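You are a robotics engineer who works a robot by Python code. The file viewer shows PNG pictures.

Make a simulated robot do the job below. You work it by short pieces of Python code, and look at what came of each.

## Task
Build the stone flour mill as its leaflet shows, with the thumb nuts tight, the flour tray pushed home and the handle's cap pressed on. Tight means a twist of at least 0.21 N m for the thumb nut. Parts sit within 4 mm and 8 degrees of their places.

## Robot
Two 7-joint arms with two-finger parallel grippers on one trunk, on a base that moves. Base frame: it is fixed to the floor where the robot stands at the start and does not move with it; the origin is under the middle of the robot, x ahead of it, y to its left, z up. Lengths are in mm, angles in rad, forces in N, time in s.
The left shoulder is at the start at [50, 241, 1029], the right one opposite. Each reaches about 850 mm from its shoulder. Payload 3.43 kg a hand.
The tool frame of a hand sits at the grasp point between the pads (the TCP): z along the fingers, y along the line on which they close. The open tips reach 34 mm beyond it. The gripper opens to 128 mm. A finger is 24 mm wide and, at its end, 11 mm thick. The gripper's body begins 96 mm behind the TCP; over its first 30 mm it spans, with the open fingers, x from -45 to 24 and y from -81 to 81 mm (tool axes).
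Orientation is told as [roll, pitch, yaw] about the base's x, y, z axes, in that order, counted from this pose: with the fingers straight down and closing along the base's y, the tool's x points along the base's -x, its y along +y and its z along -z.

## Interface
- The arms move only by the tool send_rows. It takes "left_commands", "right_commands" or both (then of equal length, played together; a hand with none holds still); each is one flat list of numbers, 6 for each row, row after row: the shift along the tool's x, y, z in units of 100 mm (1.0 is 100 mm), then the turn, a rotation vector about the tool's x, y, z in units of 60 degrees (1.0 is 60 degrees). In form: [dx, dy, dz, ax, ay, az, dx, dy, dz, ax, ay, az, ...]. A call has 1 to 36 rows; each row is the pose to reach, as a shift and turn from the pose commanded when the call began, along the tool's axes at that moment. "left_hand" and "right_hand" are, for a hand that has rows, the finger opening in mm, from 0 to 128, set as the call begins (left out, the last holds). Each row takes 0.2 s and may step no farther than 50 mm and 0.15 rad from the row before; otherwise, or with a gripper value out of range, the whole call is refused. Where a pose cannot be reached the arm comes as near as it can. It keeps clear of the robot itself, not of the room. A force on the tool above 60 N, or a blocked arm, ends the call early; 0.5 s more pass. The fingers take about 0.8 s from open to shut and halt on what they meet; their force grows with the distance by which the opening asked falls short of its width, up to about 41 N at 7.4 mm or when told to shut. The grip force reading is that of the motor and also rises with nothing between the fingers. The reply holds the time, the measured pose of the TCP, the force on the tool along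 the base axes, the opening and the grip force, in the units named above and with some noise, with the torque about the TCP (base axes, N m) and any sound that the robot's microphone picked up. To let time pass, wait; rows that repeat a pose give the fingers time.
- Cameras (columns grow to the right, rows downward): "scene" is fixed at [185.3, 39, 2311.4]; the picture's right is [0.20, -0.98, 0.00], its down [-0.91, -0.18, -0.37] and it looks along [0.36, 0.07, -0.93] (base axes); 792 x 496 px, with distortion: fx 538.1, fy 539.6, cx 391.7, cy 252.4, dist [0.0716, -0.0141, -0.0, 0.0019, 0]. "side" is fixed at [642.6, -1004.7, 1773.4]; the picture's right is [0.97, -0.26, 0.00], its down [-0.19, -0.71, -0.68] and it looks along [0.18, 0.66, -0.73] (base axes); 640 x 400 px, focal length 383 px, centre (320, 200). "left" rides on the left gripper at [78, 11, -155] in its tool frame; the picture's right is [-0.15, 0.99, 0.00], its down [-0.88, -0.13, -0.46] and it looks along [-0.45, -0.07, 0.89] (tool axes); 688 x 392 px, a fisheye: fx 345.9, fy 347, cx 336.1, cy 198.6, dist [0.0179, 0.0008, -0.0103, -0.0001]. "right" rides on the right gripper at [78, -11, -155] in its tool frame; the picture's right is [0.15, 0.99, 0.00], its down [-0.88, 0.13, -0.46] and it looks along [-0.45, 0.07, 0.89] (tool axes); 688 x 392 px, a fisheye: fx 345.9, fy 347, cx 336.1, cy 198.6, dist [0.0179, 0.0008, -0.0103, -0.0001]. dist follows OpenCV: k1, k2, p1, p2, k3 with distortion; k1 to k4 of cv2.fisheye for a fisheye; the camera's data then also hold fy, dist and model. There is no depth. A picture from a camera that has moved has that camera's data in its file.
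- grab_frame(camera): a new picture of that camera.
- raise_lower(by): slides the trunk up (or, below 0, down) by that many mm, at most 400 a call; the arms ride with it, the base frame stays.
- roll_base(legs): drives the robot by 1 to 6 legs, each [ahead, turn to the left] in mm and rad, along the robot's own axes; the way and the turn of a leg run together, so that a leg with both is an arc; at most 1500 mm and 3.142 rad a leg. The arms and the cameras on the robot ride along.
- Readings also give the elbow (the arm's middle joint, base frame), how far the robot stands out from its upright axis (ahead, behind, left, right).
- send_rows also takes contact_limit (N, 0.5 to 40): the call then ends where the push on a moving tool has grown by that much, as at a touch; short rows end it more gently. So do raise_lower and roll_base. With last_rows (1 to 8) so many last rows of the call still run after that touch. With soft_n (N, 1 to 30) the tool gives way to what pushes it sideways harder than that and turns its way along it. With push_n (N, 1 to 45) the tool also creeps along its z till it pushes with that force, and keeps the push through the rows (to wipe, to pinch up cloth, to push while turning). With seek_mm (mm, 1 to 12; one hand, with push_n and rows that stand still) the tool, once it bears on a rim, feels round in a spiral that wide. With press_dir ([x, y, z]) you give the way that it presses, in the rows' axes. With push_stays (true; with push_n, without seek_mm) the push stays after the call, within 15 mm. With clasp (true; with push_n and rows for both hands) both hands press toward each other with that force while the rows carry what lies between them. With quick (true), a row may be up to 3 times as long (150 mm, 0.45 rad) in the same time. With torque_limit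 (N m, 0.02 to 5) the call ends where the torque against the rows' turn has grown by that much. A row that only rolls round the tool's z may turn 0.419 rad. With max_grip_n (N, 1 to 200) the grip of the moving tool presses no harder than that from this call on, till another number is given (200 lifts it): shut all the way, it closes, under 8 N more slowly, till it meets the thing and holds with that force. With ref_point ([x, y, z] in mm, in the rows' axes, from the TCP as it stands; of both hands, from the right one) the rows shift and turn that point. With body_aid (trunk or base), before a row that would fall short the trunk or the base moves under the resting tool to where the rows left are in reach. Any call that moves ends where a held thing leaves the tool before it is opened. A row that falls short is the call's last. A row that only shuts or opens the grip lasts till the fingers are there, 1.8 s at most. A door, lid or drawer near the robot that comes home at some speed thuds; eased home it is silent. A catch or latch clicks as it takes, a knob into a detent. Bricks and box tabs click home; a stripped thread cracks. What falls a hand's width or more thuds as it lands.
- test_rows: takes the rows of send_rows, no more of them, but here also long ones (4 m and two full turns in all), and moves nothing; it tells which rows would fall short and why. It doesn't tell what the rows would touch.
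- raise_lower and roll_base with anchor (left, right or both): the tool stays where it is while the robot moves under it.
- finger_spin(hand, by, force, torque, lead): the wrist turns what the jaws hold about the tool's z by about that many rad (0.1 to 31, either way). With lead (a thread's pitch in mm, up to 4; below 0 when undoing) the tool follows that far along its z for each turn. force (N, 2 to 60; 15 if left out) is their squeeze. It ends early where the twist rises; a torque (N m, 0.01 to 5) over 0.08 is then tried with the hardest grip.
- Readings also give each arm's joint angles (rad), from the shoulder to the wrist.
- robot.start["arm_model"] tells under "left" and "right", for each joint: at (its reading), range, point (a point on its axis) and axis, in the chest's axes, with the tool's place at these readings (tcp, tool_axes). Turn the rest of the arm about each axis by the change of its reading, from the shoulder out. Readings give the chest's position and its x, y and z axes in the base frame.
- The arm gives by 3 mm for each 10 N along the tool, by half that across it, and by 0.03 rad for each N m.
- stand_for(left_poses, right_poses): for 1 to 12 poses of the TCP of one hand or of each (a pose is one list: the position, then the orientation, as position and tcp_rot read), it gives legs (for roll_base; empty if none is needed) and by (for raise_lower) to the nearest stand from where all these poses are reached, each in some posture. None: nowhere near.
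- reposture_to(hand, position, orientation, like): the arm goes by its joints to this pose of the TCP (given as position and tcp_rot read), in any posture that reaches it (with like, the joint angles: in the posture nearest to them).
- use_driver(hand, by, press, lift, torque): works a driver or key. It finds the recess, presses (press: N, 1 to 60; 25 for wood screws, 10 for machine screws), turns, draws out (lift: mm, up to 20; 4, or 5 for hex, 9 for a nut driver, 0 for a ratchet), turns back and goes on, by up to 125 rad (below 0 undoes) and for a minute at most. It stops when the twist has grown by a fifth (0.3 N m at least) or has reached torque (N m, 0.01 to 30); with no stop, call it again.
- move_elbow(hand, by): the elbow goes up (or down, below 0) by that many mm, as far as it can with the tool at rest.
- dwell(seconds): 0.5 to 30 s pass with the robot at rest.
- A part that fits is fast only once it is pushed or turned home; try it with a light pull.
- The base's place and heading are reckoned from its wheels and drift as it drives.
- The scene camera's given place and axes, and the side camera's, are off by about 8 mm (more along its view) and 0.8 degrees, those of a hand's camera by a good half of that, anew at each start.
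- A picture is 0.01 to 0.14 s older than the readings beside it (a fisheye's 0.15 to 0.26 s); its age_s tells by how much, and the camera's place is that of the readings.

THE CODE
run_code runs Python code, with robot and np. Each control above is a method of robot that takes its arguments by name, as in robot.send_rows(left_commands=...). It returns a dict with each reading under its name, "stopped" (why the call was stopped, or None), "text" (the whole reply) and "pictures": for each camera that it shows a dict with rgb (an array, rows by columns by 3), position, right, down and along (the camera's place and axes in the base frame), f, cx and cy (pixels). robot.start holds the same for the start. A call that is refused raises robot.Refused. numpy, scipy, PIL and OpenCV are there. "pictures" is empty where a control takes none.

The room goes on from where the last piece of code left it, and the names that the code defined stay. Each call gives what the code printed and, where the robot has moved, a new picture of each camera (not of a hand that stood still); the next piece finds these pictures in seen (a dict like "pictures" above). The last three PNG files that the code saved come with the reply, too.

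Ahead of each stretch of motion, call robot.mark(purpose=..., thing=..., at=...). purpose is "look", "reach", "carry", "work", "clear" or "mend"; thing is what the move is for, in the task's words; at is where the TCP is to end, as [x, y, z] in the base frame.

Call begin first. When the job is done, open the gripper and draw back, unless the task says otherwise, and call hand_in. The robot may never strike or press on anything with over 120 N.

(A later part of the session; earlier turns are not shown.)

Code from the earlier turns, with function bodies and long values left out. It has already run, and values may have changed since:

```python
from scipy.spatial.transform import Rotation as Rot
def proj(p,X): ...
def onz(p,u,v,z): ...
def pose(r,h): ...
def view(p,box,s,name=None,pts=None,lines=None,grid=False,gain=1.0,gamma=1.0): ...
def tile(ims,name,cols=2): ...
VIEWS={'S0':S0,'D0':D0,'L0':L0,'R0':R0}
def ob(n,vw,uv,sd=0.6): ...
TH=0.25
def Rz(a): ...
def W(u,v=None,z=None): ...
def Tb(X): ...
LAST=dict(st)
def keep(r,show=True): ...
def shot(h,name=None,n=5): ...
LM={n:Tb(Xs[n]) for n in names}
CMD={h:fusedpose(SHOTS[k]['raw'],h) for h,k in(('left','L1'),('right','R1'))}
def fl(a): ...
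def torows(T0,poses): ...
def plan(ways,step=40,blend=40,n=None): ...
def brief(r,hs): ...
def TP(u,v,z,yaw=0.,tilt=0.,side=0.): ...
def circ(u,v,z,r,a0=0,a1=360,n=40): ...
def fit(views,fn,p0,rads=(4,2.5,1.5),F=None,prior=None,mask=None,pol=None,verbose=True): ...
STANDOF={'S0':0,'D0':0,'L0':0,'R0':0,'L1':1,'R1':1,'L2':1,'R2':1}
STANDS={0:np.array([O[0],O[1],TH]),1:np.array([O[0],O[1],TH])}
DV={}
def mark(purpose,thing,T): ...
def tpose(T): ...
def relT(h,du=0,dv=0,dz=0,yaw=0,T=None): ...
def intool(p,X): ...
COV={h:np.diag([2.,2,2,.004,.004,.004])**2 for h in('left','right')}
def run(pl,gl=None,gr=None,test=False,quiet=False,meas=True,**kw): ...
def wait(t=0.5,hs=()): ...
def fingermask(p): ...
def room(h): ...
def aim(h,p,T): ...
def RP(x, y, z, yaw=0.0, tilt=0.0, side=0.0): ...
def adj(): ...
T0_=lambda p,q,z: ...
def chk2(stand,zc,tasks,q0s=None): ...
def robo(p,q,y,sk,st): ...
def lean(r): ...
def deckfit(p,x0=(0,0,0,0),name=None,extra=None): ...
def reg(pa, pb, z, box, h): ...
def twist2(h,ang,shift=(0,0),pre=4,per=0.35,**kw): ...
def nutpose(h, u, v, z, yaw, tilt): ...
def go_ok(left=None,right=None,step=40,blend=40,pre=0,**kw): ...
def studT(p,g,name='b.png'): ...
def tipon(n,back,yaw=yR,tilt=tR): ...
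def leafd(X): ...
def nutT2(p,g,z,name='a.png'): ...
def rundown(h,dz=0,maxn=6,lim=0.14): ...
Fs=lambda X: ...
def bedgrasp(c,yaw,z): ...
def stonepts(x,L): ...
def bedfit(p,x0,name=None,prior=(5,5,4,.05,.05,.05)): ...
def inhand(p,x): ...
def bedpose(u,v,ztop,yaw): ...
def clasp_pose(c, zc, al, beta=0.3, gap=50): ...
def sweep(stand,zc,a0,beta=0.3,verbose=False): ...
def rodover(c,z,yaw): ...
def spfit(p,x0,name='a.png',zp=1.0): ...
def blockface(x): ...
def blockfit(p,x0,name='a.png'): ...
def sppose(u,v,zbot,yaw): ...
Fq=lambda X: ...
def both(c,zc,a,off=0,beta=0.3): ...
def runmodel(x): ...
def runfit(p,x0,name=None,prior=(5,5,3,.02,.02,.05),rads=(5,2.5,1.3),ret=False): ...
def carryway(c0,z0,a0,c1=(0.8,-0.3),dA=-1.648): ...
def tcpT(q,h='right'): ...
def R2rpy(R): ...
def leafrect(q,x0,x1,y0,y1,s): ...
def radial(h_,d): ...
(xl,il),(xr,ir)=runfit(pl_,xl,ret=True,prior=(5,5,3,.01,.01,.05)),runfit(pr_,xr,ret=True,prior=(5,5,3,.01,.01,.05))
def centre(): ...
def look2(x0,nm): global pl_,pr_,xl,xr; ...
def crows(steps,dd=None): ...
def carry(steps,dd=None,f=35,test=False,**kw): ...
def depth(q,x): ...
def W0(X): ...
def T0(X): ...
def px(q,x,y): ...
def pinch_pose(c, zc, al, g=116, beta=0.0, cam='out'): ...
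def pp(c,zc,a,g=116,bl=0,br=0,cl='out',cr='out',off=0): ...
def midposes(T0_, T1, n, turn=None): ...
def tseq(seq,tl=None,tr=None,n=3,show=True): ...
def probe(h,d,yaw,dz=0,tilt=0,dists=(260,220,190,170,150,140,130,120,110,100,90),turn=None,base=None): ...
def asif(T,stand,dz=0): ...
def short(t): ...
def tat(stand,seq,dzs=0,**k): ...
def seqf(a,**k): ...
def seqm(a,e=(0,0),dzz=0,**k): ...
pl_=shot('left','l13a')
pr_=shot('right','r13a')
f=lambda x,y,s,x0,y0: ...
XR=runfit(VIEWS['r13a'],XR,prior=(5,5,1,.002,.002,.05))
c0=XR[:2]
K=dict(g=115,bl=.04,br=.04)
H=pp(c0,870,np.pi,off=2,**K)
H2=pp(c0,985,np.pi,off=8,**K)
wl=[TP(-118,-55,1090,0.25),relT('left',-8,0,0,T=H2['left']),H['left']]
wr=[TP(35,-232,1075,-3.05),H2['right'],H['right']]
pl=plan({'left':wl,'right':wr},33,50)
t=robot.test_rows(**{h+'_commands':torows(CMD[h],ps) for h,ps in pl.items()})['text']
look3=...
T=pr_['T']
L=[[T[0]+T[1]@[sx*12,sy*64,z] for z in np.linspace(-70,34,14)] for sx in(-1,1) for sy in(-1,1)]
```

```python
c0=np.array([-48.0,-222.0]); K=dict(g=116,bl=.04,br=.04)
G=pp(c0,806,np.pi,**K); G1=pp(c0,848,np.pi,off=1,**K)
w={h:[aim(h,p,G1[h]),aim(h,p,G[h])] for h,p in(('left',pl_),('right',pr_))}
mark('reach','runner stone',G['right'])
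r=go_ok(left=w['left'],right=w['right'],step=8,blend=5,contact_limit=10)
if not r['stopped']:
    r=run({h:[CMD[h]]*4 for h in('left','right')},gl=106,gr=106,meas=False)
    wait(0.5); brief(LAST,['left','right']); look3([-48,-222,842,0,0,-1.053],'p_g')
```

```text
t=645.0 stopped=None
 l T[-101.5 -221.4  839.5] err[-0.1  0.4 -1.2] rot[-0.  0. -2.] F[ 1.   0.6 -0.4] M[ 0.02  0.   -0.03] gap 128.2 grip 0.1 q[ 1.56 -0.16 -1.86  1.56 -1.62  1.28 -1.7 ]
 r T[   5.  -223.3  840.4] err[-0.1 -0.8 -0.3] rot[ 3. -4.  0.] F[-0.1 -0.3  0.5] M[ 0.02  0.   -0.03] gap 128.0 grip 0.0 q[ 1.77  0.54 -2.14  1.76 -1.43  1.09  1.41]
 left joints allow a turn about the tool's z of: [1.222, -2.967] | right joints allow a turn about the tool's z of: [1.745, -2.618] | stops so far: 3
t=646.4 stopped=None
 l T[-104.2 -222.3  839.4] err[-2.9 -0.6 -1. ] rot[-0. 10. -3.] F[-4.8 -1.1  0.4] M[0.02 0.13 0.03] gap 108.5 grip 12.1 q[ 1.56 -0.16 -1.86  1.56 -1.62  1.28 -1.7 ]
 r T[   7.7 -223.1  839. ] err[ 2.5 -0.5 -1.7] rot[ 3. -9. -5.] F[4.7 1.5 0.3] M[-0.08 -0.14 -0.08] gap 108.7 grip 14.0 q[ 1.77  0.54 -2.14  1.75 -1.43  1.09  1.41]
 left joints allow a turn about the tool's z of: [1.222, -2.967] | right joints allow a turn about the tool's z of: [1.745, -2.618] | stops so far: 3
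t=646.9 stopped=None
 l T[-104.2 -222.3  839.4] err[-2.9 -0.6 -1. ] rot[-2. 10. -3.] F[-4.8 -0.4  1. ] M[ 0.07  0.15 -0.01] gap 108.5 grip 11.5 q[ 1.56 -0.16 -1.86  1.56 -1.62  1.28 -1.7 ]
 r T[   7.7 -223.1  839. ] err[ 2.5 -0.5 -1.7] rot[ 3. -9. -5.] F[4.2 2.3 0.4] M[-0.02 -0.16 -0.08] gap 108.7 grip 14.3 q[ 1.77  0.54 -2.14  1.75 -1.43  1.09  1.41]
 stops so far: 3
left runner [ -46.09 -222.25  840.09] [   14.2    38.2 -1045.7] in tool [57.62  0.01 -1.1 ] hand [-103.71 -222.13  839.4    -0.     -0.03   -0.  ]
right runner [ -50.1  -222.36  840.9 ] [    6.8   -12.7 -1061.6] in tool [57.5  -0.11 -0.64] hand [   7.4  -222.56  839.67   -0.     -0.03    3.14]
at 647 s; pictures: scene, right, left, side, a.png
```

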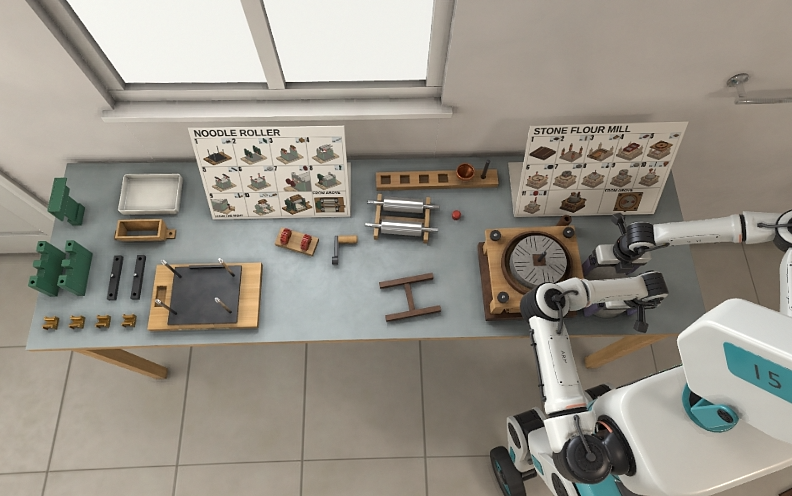

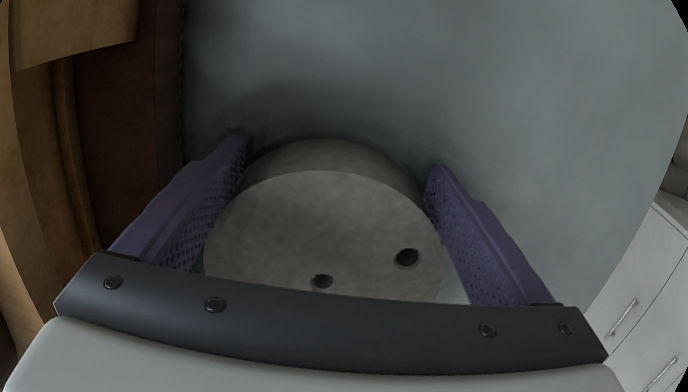

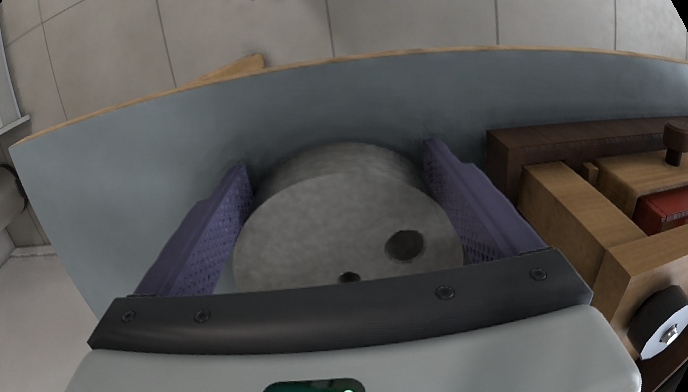

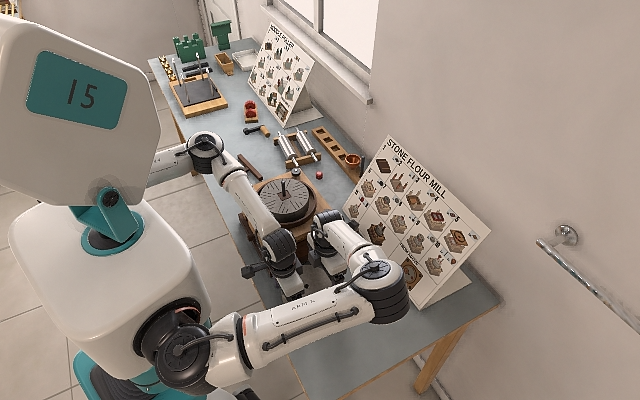

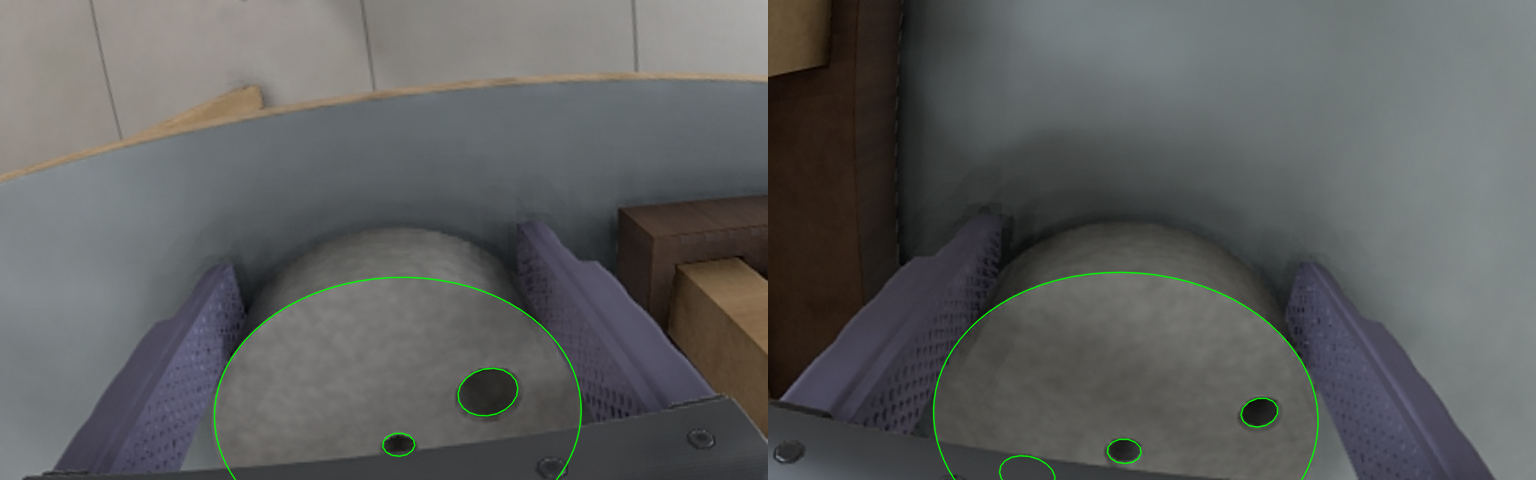

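```python
RCMD={h:CMD[h][1].copy() for h in('left','right')}
def carry(steps,dd=None,f=40,test=False,**kw):
    rp=RCMD['right'].T@(centre()+[0,0,-18]-pose(LAST,'right')[0]); a=crows(steps,dd)
    t=robot.test_rows(**a,ref_point=fl(rp))['text']
    if test: return t
    if 'every row' not in t: print('NOT RUN',t); return {'stopped':'test'}
    r=keep(robot.send_rows(**a,clasp=True,push_n=f,ref_point=fl(rp),**kw),False)
    if not r['stopped']:
        s=steps[-1]
        for h_ in RCMD: RCMD[h_]=Rot.from_rotvec(np.array([0,0,s[3]])+(Rz(TH)@np.array([s[4],s[5],0]) if len(s)>4 else 0)).as_matrix()@RCMD[h_]
    print('t',r['time'],'stopped',r['stopped'],[(k,r[k]) for k in r if 'short' in k or 'sound' in k or 'heard' in k],'chest',r['chest position'][2],'centre',Tb(centre()))
    for h_ in RCMD: print(' ',h_[0],tpose(pose(r,h_)),'F',np.array(r[h_+'_contact_force'])@Rz(TH),'M',np.array(r[h_+'_torque'])@Rz(TH),'gap',r[h_+'_finger_gap'],r[h_+'_grip_force'],'q',np.array(r[h_+'_joint angles']))
    return r
mark('reach','runner stone',CMD['right'])
r=carry([(0,0,0,0)]*5,f=38)
if not r['stopped']:
    g=round((r['left_finger_gap']+r['right_finger_gap'])/2-6.5,1); g=min(g,102.8); print(g)
    r=carry([(0,0,0,0)]*3,f=38,left_hand=g,right_hand=g)
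```

```text
t 648.1 stopped None [] chest 1169.5 centre [ -47.97 -223.08  840.6 ]
  l [-103.34 -221.8   840.1     0.      0.     -0.01] F [-37.97   6.9    8.1 ] M [-0.1   0.51  0.13] gap 108.5 12.1 q [ 1.55 -0.16 -1.85  1.52 -1.58  1.3  -1.75]
  r [   7.41 -224.35  841.1    -0.      0.      3.13] F [38.45  0.7  -1.  ] M [-0.05 -0.35 -0.07] gap 108.6 13.9 q [ 1.78  0.54 -2.15  1.79 -1.48  1.07  1.47]
102.0
t 649.3 stopped None [] chest 1169.5 centre [ -47.97 -223.08  840.55]
  l [-103.25 -221.83  840.      0.      0.     -0.01] F [-38.37   6.61   7.  ] M [-0.07  0.39  0.09] gap 108.5 36.9 q [ 1.55 -0.16 -1.85  1.52 -1.58  1.3  -1.75]
  r [   7.32 -224.32  841.1    -0.      0.      3.13] F [38.01 -1.36 -1.1 ] M [ 0.2  -0.45  0.03] gap 108.5 40.5 q [ 1.78  0.54 -2.15  1.79 -1.48  1.07  1.47]
at 649 s; pictures: scene, side
```

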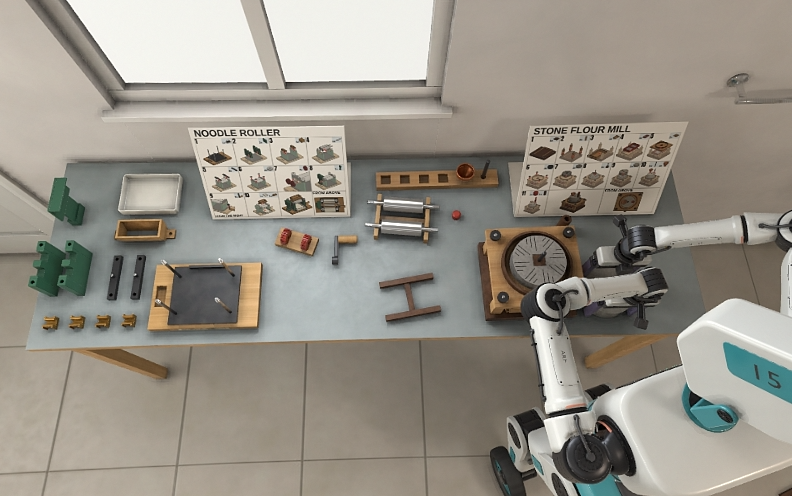

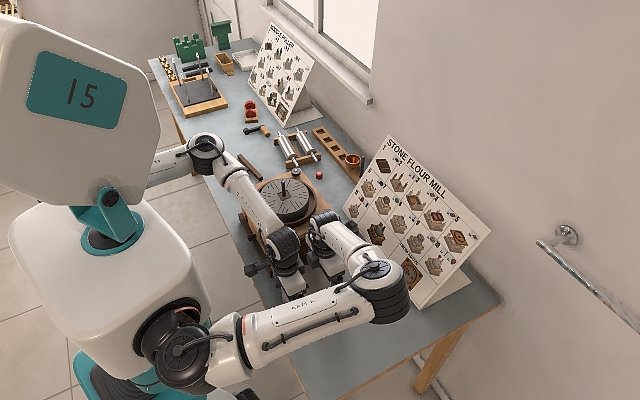

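```python
c=Tb(centre())
full=[(0,0,z,0) for z in(40,80,120,160,200,245)]+[(-c[0]*f,-c[1]*f,245,-.515*f) for f in np.linspace(.1,1,10)]+[(-c[0],-c[1],z,-.515) for z in(210,175)]
print(carry(full,test=True))
mark('carry','runner stone',W(0+50,0-25,1019))
zs=[2,6,12,18,23,25]
r=carry([(0,0,z,0) for z in zs],dd=[1,2,3,3,3,3],f=38)
if not r['stopped']:
    wait(0.7); brief(LAST,['left','right']); look3([-48,-223,862,0,0,-1.053],'p_1')
```

```text
every row is in reach
t 651.0 stopped None [] chest 1169.4 centre [ -47.24 -225.29  861.1 ]
  l [-102.33 -224.94  860.2    -0.      0.     -0.01] F [-39.11   2.23  -4.8 ] M [-0.11  0.22  0.18] gap 108.5 36.5 q [ 1.58 -0.15 -1.81  1.55 -1.55  1.32 -1.74]
  r [   7.85 -225.64  862.      0.      0.      3.13] F [ 37.76  -3.17 -12.1 ] M [ 0.15 -0.62 -0.01] gap 108.4 41.1 q [ 1.82  0.56 -2.13  1.81 -1.46  1.11  1.47]
t=651.7 stopped=None
 l T[-102.2 -225.   860.2] err[-0.9 -3.3 19.8] rot[-2. 41. -7.] F[-38.5   1.8  -5.2] M[-0.1   0.24  0.17] gap 108.5 grip 36.6 q[ 1.58 -0.15 -1.81  1.55 -1.55  1.32 -1.74]
 r T[   7.9 -225.7  862.1] err[ 2.8 -3.  21.4] rot[  0. -49. -10.] F[ 38.7  -1.7 -12.3] M[ 0.05 -0.68 -0.03] gap 108.4 grip 40.4 q[ 1.82  0.56 -2.13  1.82 -1.46  1.11  1.47]
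 stops so far: 3
left runner [ -45.59 -225.08  861.12] [    6.3    26.  -1051.5] in tool [56.45  0.01  1.02] hand [-102.04 -224.7   860.1    -0.      0.     -0.01]
right runner [ -48.15 -224.58  863.78] [   15.5    -8.9 -1057.8] in tool [56.02 -0.37  2.4 ] hand [   7.88 -225.37  861.8    -0.      0.01    3.13]
at 652 s; pictures: scene, right, left, side, a.png
```

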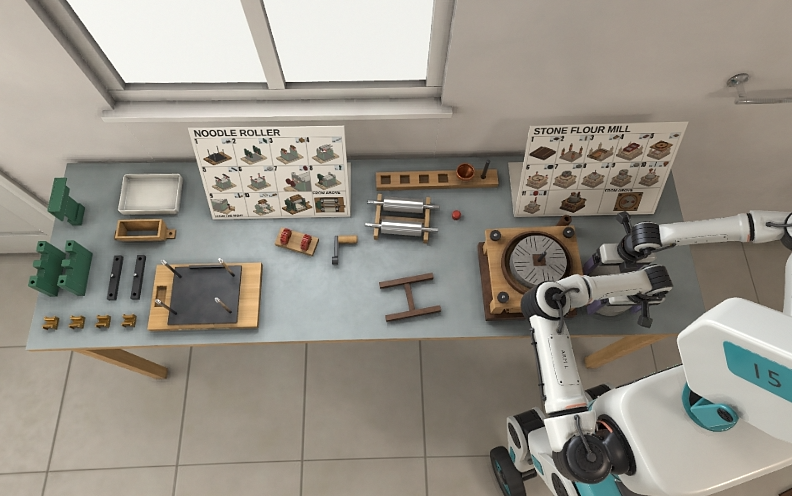

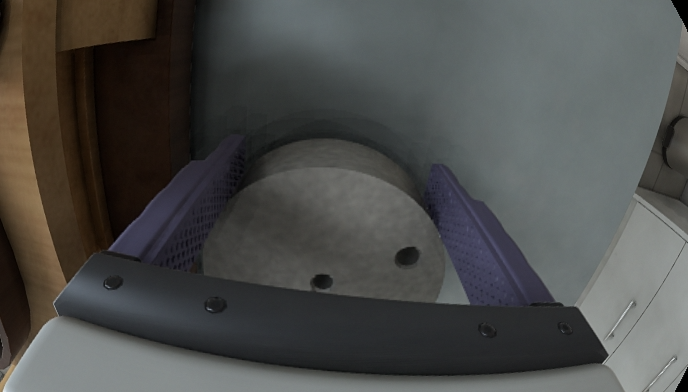

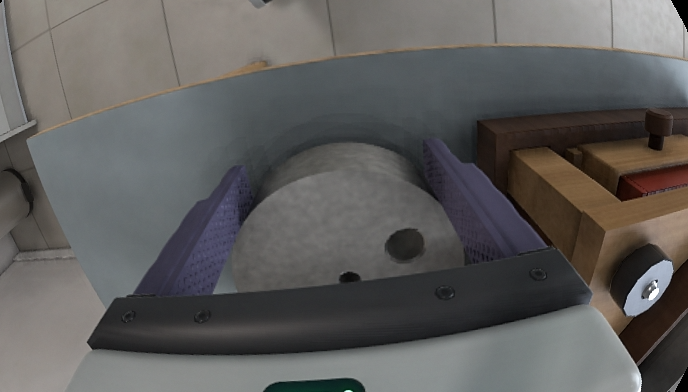

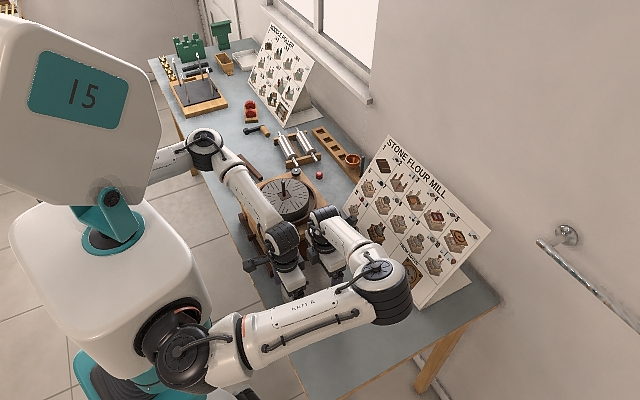

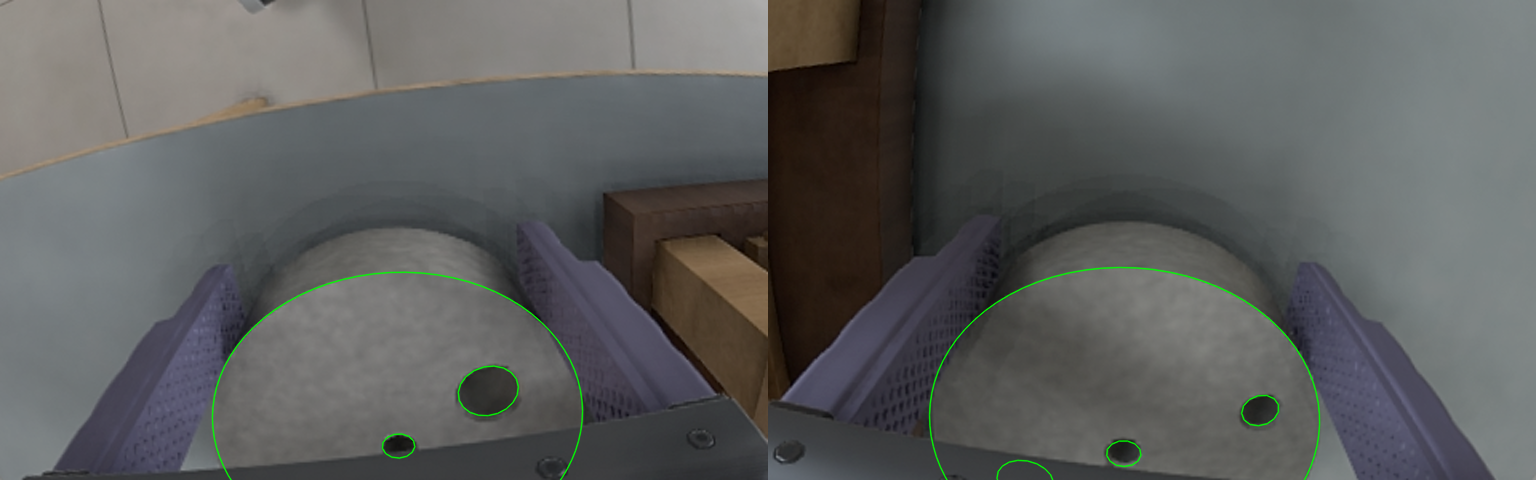

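```python
def ramp(n,k=3):
    v=np.ones(n); v[:k]=np.arange(1,k+1)/(k+1); v[-k:]=np.arange(k,0,-1)/(k+1); return np.cumsum(v)/v.sum()
f=ramp(19)
r=carry([(0,0,224*a,0) for a in f],dd=list(np.minimum(2.5,np.arange(1,20)*.6)),f=38)
if not r['stopped']:
    wait(0.5); look3([-47,-225,1086,0,0,-1.055],'p_2')
```

```text
t 656.0 stopped None [] chest 1169.4 centre [ -47.52 -224.16 1083.9 ]
  l [-103.08 -223.66 1083.6     0.      0.01   -0.01] F [-38.61   2.49 -12.1 ] M [-0.11  0.83  0.19] gap 108.5 36.2 q [ 1.93 -0.14 -1.44  1.44 -1.22  1.7  -1.82]
  r [   8.05 -224.65 1084.2    -0.     -0.      3.13] F [38.35 -2.62 -4.7 ] M [ 0.14 -0.48  0.  ] gap 108.4 40.2 q [ 2.15  0.6  -1.86  1.71 -1.09  1.57  1.34]
left runner [ -45.85 -223.72 1083.38] [    3.9    50.1 -1078.7] in tool [56.4  -0.15  0.33] hand [-102.25 -222.92 1083.77    0.      0.01   -0.01]
right runner [ -47.61 -223.38 1090.64] [   46.1    22.8 -1063. ] in tool [55.31 -0.82  5.81] hand [   7.66 -224.87 1084.58   -0.     -0.      3.13]
at 657 s; pictures: scene, right, left, side, a.png
```

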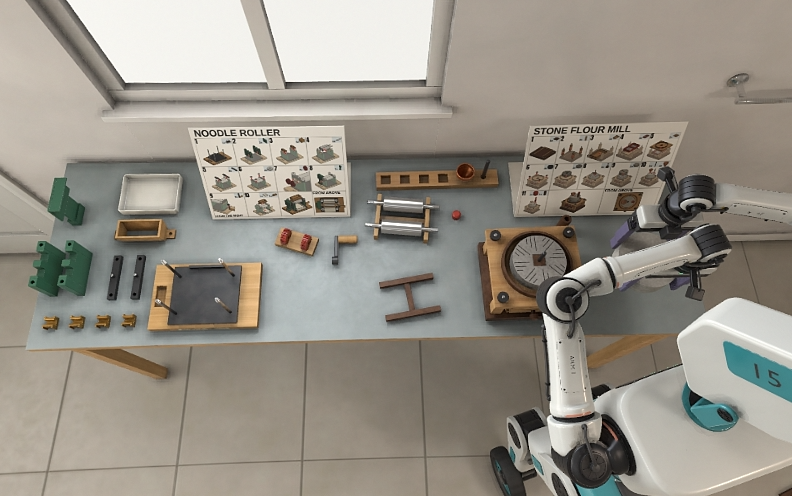

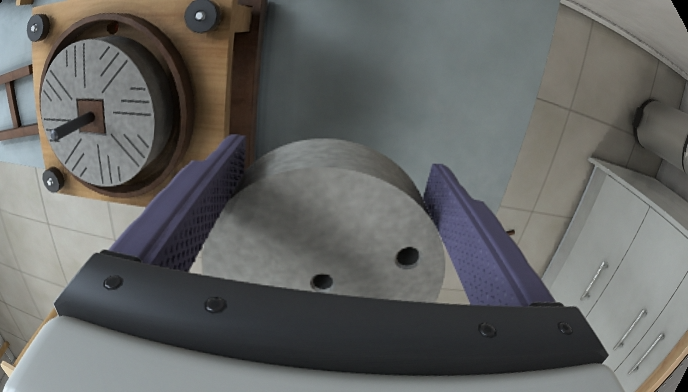

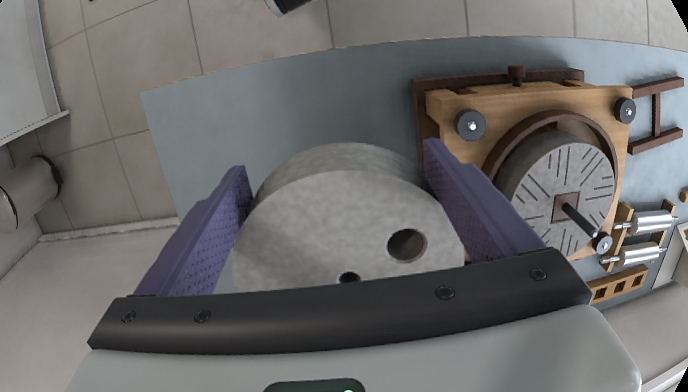

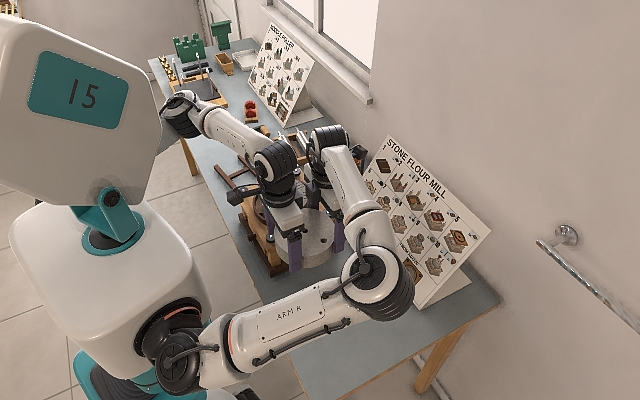

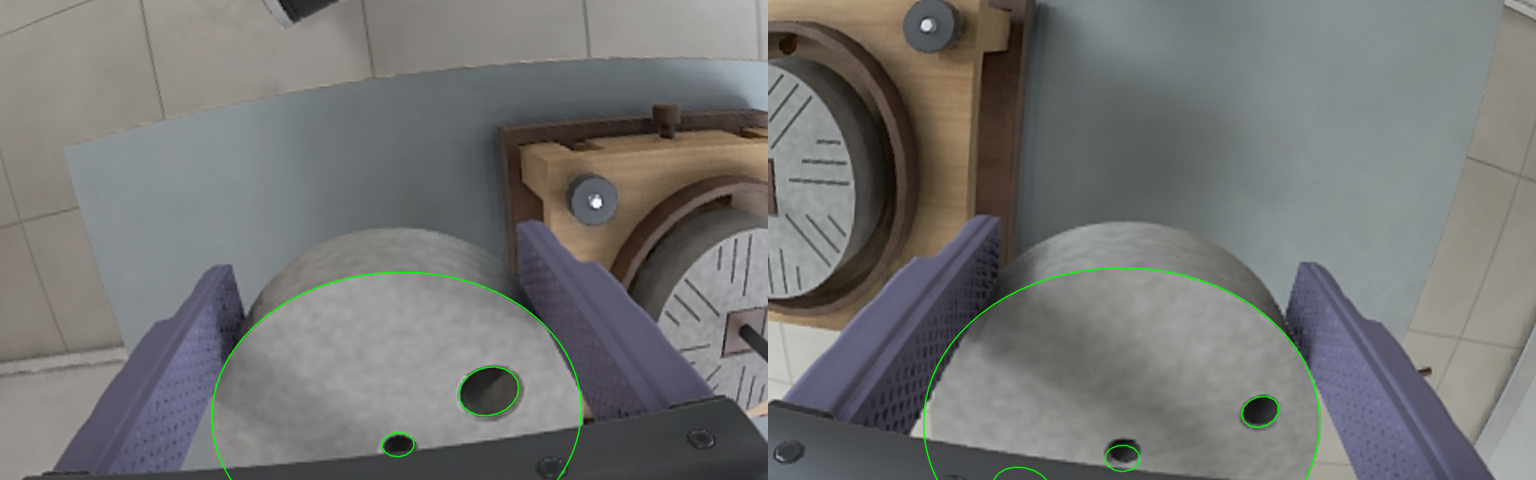

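```python
c=Tb(centre()); f=ramp(22)
for e in((0,0),(20,0),(-20,0),(0,25)): print(carry([((e[0]-c[0])*a,(e[1]-c[1])*a,8*a,-.51*a) for a in f],test=True)[:100])
r=carry([((1-c[0])*a,(0-c[1])*a,0,-.51*a) for a in f],dd=list(-1.3*np.minimum(1,f*3)),f=38)
if not r['stopped']:
    wait(0.6); c=Tb(centre()); look3([c[0],c[1],c[2]+1.5,0,0,-1.57],'p_3',prior=(3,3,1,.004,.004,.05))
```

```text
every row is in reach
every row is in reach
every row is in reach
every row is in reach
t 661.3 stopped None [] chest 1170.3 centre [   2.41   -7.5  1083.35]
  l [ -44.89   20.37 1083.     -0.      0.01   -0.53] F [-34.22  15.89 -10.7 ] M [ 0.29  0.55 -0.47] gap 108.4 36.7 q [ 1.8   0.44 -1.41  1.56 -1.35  1.84 -2.79]
  r [  49.71  -35.38 1083.7    -0.     -0.01    2.62] F [ 33.82 -16.19  -7.  ] M [-0.15 -0.44  0.16] gap 108.5 41.0 q [ 2.01 -0.07 -1.88  0.86 -1.02  1.61  1.69]
left runner [   5.2    -8.81 1083.31] [    2.8     3.7 -1581.5] in tool [57.42  0.07  0.7 ] hand [ -44.47   20.01 1083.23   -0.      0.01   -0.53]
right runner [   1.94   -7.3  1085.02] [    1.3    -2.4 -1581.2] in tool [56.23 -0.14  1.5 ] hand [  50.46  -35.69 1083.18   -0.     -0.01    2.61]
at 662 s; pictures: scene, right, left, side, a.png
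```

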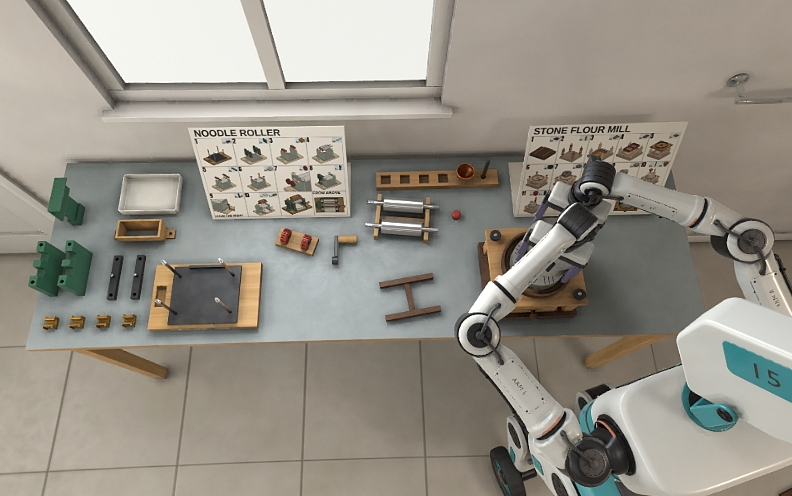

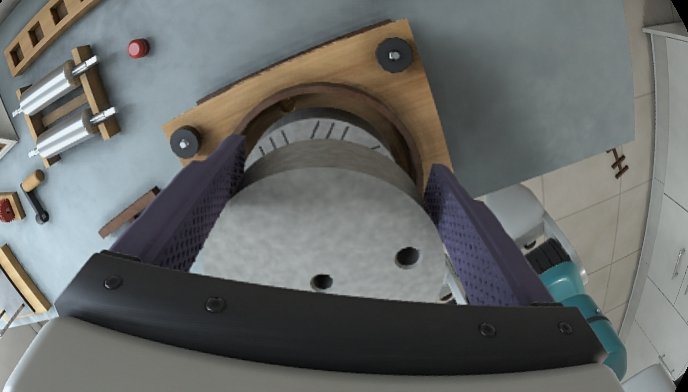

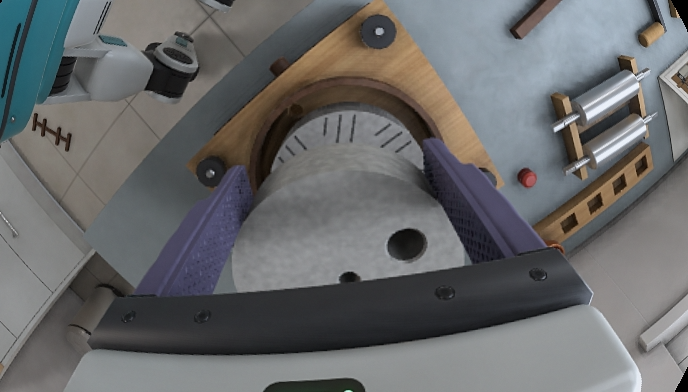

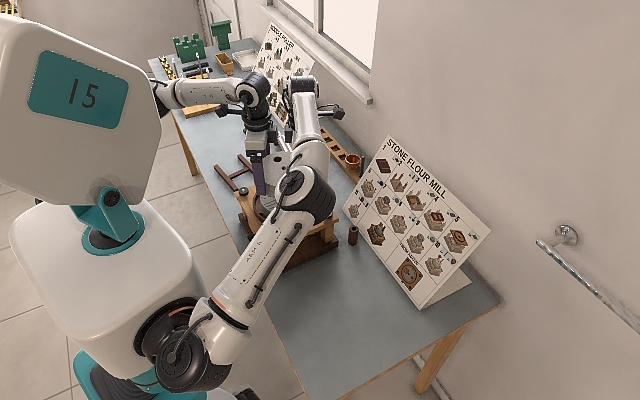

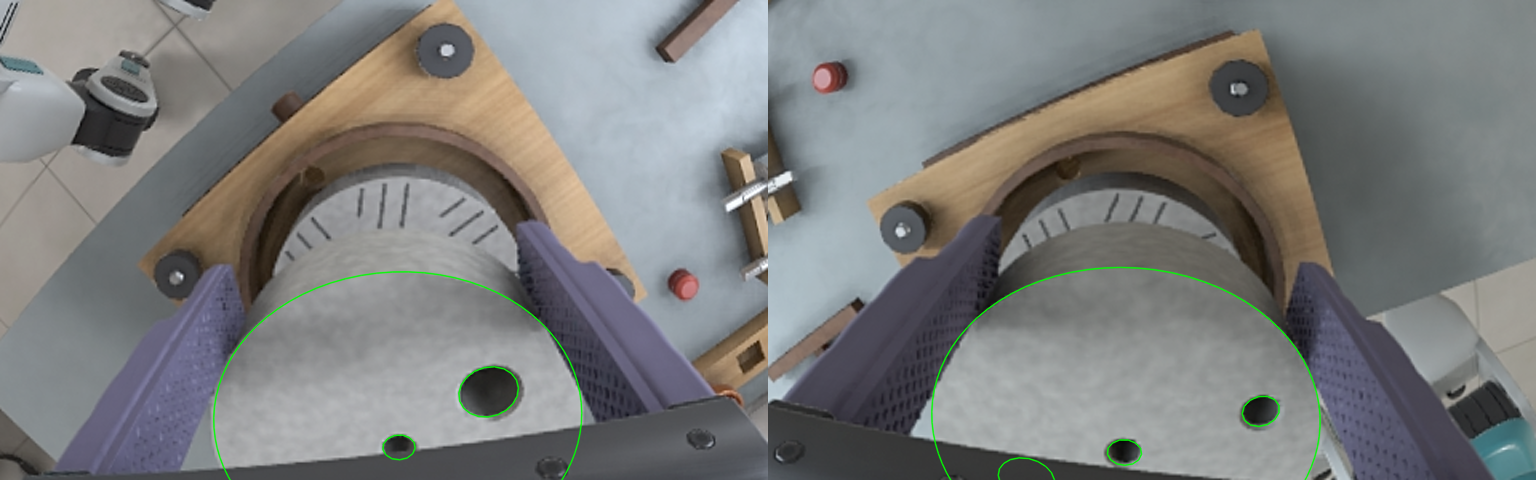

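```python
def nutfit(p,n):
    m=lambda x:circ(x[0],x[1],x[2],15.0,n=30)
    return m
ims=[]
for p,ns in((pl_,('studNL','studNR')),(pr_,('studFR','studFL'))):
    for n in ns:
        q=proj(p,W(LM[n]))[0]; x0,y0=int(round(q[0]-20)),int(round(q[1]-20))
        g=p['rgb'][y0+14:y0+27,x0+14:x0+27].astype(float).mean(2); w=np.clip(g-np.percentile(g,55),0,None); w=np.minimum(w,40)
        yy,xx=np.mgrid[:13,:13]; u=x0+14+(w*xx).sum()/w.sum(); v=y0+14+(w*yy).sum()/w.sum()
        print(p['cam'],n,q.round(1),(round(u,1),round(v,1)),Tb(onz(p,u,v,LM[n][2]))-LM[n])
        ims.append(view(p,(x0,y0,x0+40,y0+40),9,pts=[W(LM[n])]))
tile(ims,'a.png',4)
print([(n,LM[n]) for n in('studNL','studNR','studFR','studFL','rod')])
```

```text
left studNL [378.6  30.9] (np.float64(379.1), np.float64(31.0)) [ 0.3   0.25 -0.  ]
left studNR [208.8 173.1] (np.float64(209.8), np.float64(173.2)) [ 0.75  0.7  -0.  ]
right studFR [395.5  54.3] (np.float64(393.6), np.float64(55.1)) [-0.11  1.64 -0.  ]
right studFL [183.1 145.1] (np.float64(183.1), np.float64(143.7)) [ 1.09 -0.66 -0.  ]
[('studNL', array([-88.06,  99.74, 954.52])), ('studNR', array([-87.96, -99.88, 952.01])), ('studFR', array([  87.82, -100.35,  952.21])), ('studFL', array([ 86.91,  99.25, 954.69])), ('rod', array([   1.36,    0.08, 1026.51]))]
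at 662 s; pictures: a.png
```

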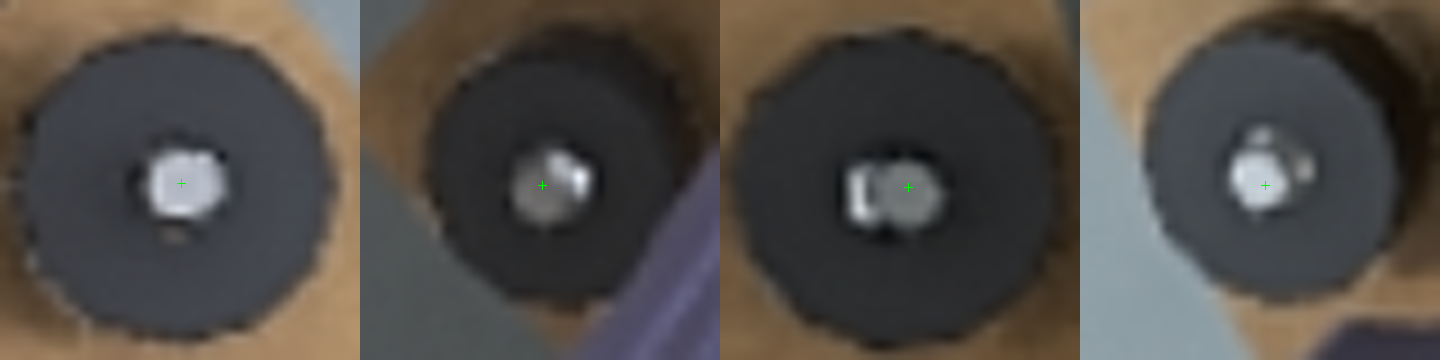

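```python
f=np.array([.15,.5,.85,1,1])
r=carry([(-2.4*a,8.1*a,-8*a,.008*a) for a in f],dd=list(-0.6*f),f=38)
if not r['stopped']:
    wait(0.6); c=Tb(centre()); print(c); look3([c[0],c[1],c[2]+1.5,0,0,-1.57],'p_4',prior=(3,3,1,.004,.004,.05)); print((xl+xr)/2)
    def studs():
        ims=[]
        for p,ns in((pl_,('studNL','studNR')),(pr_,('studFR','studFL'))):
            for n in ns:
                q=proj(p,W(LM[n]))[0]; x0,y0=int(round(q[0]-20)),int(round(q[1]-20)); ims.append(view(p,(x0,y0,x0+40,y0+40),9,pts=[W(LM[n])]))
        tile(ims,'b.png',4)
    studs()
```

```text
t 663.1 stopped None [] chest 1170.3 centre [   1.32   -0.93 1074.75]
  l [ -46.61   25.94 1075.1     0.      0.01   -0.52] F [-33.66  16.03  -9.2 ] M [ 0.22  0.43 -0.5 ] gap 108.4 36.3 q [ 1.79  0.47 -1.42  1.58 -1.36  1.83 -2.79]
  r [  49.25  -27.8  1074.4    -0.     -0.01    2.62] F [ 34.2  -14.95  -8.7 ] M [-0.19 -0.39  0.14] gap 108.4 40.6 q [ 2.   -0.09 -1.88  0.84 -1.02  1.61  1.68]
[   1.25   -0.81 1074.6 ]
left runner [   1.56    0.96 1080.98] [   74.7    -1.5 -1483. ] in tool [54.32  1.83  6.95] hand [ -46.61   26.3  1074.64    0.      0.01   -0.52]
right runner [  -0.46    0.27 1076.72] [    0.9    -2.8 -1573.7] in tool [56.27 -0.12  1.38] hand [  48.34  -27.73 1075.04   -0.     -0.01    2.62]
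[   0.55    0.61 1078.85    0.04   -0.     -1.53]
at 664 s; pictures: scene, right, left, side, a.png, b.png
```

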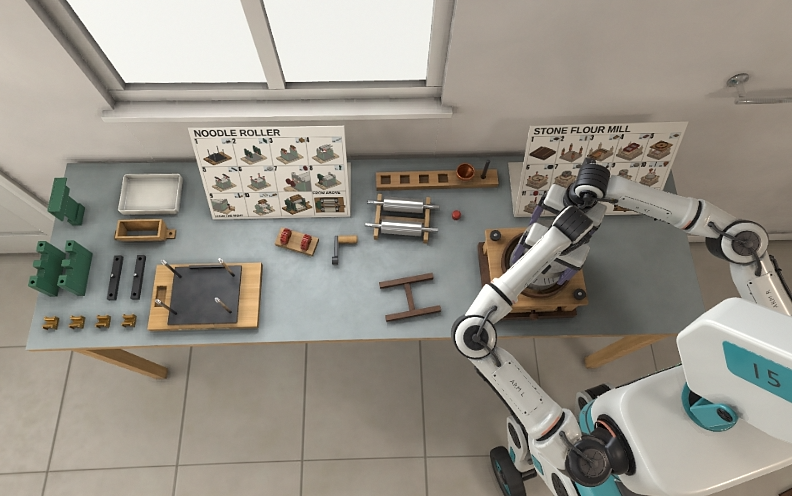

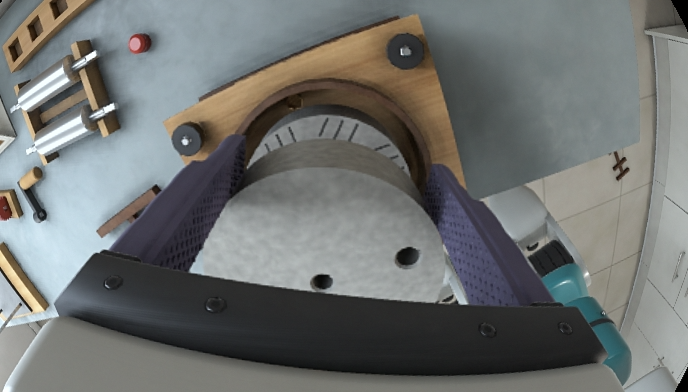

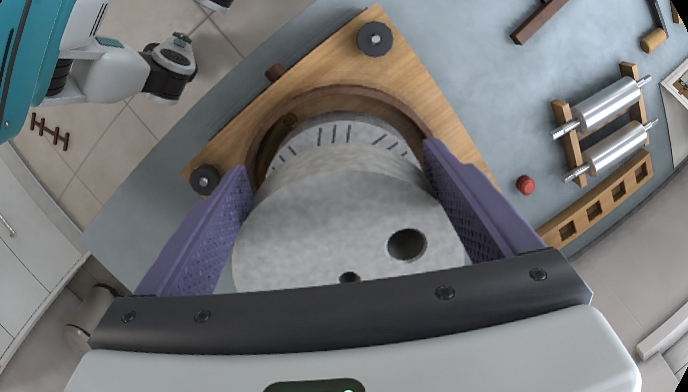

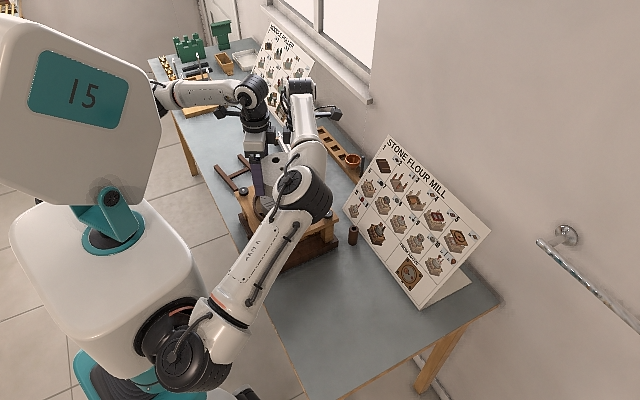

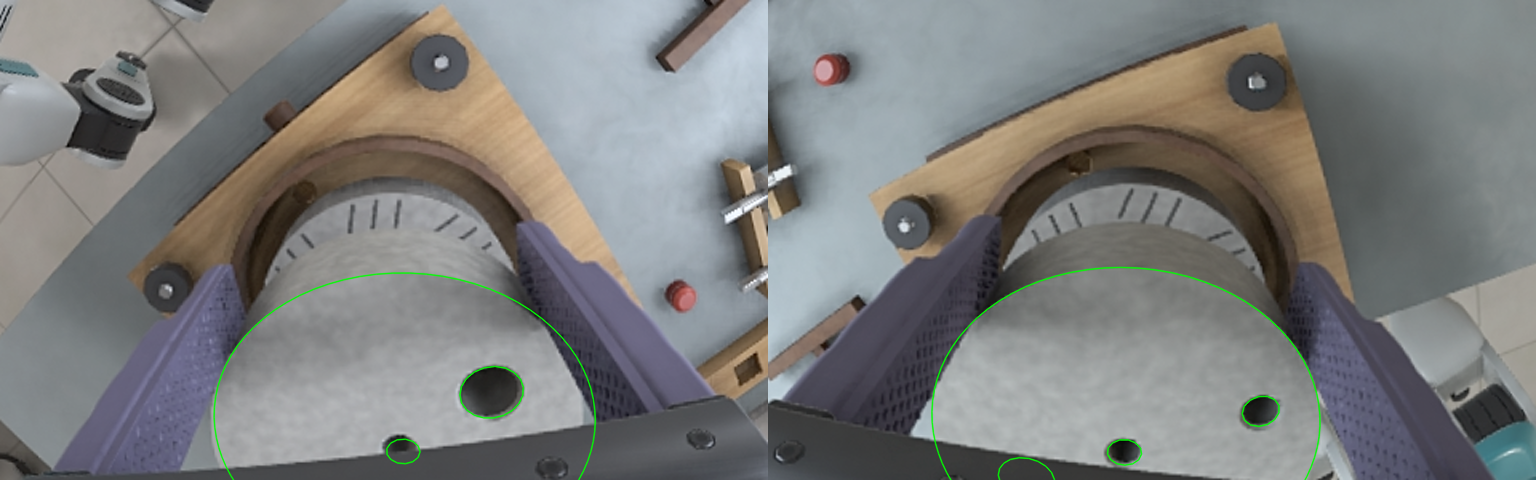

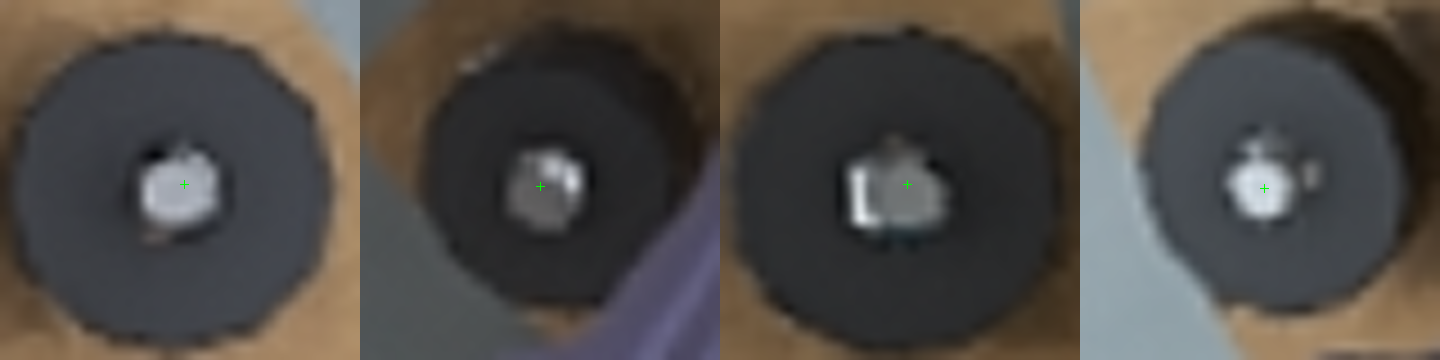

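```python
zs=[1,3,6,9,12,15,19,24,29,34,39,44,48,51,54,56,58,60,62]
mark('carry','runner stone',W(49,-28,1019))
r=carry([(-0.4,0.9,-z,0) for z in zs],f=38,contact_limit=8)
print([k for k in r if 'stopped' in k], r['text'][-300:])
wait(0.5); brief(LAST,['left','right']); c=Tb(centre()); print(c)
```

```text
t 668.2 stopped stopped in row 19 (left hand): the force on the tool changed by as much as was asked; the commanded pose now lies on the row's line, as far along as the tool got [] chest 1170.7 centre [   0.53   -0.43 1017.5 ]
  l [ -50.08   28.59 1016.7    -0.01    0.01   -0.52] F [-7.59  4.56  1.3 ] M [-0.17 -0.02 -0.04] gap 104.6 20.0 q [ 1.69  0.5  -1.46  1.66 -1.45  1.73 -2.77]
  r [  51.14  -29.44 1018.3     0.      0.01    2.62] F [ 7.72 -4.81  0.8 ] M [-0.06  0.06  0.  ] gap 101.9 6.3 q [ 1.92 -0.08 -1.93  0.92 -1.07  1.5   1.72]
['stopped', 'stopped in row 19 (left hand)']  position: [381.8, -566.7, 1170.7]
chest axes: [[0.8307, 0.5568, 0.0003], [-0.5568, 0.8307, 0.0], [-0.0002, -0.0002, 1.0]]
stops so far: 3
stopped in row 19 (left hand): the force on the tool changed by as much as was asked; the commanded pose now lies on the row's line, as far along as the tool got
t=668.7 stopped=None
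 l T[ -50.    28.6 1016.6] err[ 51.4 250.3 176.2] rot[  11.   47. -518.] F[-6.6  3.7  1.3] M[-0.15  0.09 -0.04] gap 104.3 grip 12.0 q[ 1.69  0.51 -1.46  1.67 -1.45  1.73 -2.77]
 r T[  51.   -28.5 1019.7] err[ 45.9 194.2 179. ] rot[ -12.  -49. -517.] F[ 2.7 -3.7  0.5] M[-0.01  0.09  0.21] gap 105.1 grip 1.8 q[ 1.92 -0.08 -1.93  0.92 -1.07  1.5   1.72]
 stops so far: 3
[   0.52    0.05 1018.15]
at 669 s; pictures: scene, right, left, side
```

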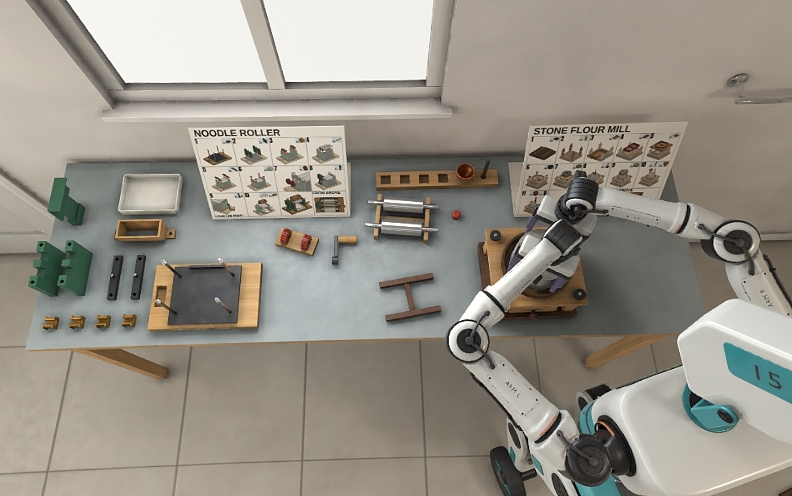

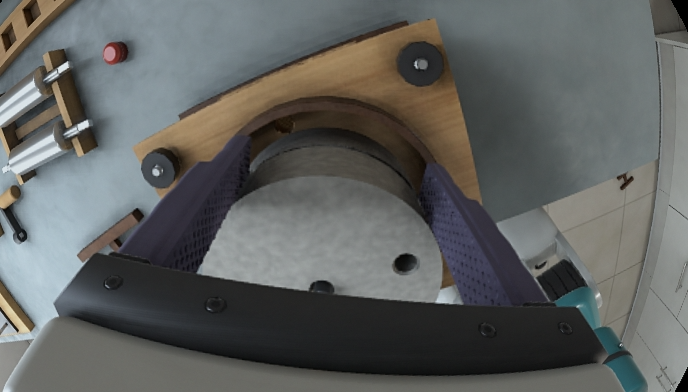

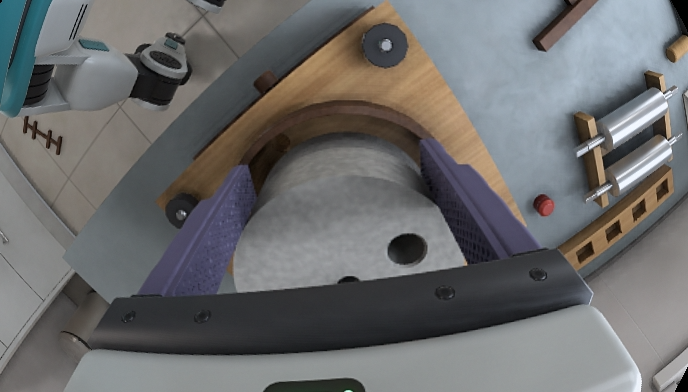

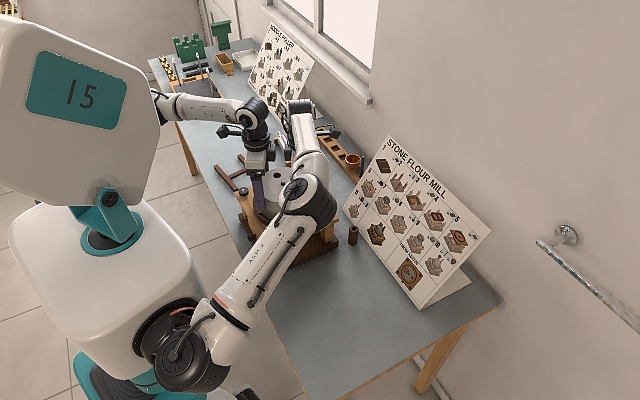

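```python
for h in('left','right'): CMD[h]=(pose(LAST,h)[0],RCMD[h].copy())
a=2.62
wl=[relT('left',4*np.cos(a),4*np.sin(a),20),relT('left',22*np.cos(a),22*np.sin(a),75)]
wr=[relT('right',-4*np.cos(a),-4*np.sin(a),20),relT('right',-10*np.cos(a),-10*np.sin(a)-10,75)]
mark('clear','runner stone',wr[-1])
r=go_ok(left=wl,right=wr,step=20,blend=10,pre=3,gl=128,gr=128,meas=False)
wait(0.5)
for h in('left','right'): CMD[h]=pose(LAST,h); COV[h]=np.diag([.9,.9,.9,.003,.003,.003])**2
look3([1,0,1020.5,0,0,-1.57],'p_5',prior=(3,3,1.5,.004,.004,.05)); studs()
```

```text
t=671.4 stopped=None
 l T[ -62.8   37.1 1093.2] err[ 6.2 -2.5  1.6] rot[ 19.  42. -15.] F[ 0.3 -0.4  0. ] M[ 0.03  0.02 -0.03] gap 127.9 grip 0.0 q[ 1.86  0.52 -1.45  1.63 -1.29  1.82 -2.79]
 r T[  53.9  -40.9 1092.5] err[-5.8  2.6 -2.2] rot[-19. -41. -16.] F[-0.8  0.2 -0.6] M[ 0.05 -0.01 -0.02] gap 128.0 grip 0.0 q[ 2.02 -0.06 -1.87  0.85 -1.03  1.63  1.67]
 left joints allow a turn about the tool's z of: [0.175, -6.283] | right joints allow a turn about the tool's z of: [1.396, -4.712] | stops so far: 3
left runner [   1.25    0.74 1019.07] [    1.4    22.8 -1571.7] in tool [ 74.54  -0.03 -73.3 ] hand [ -63.03   37.54 1092.85   -0.      0.01   -0.52]
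right runner [  -0.19    0.58 1019.9 ] [  -12.9   -30.6 -1574.8] in tool [ 67.1   -8.97 -74.14] hand [  53.37  -40.44 1094.25   -0.      0.      2.63]
at 672 s; pictures: scene, right, left, side, a.png, b.png
```

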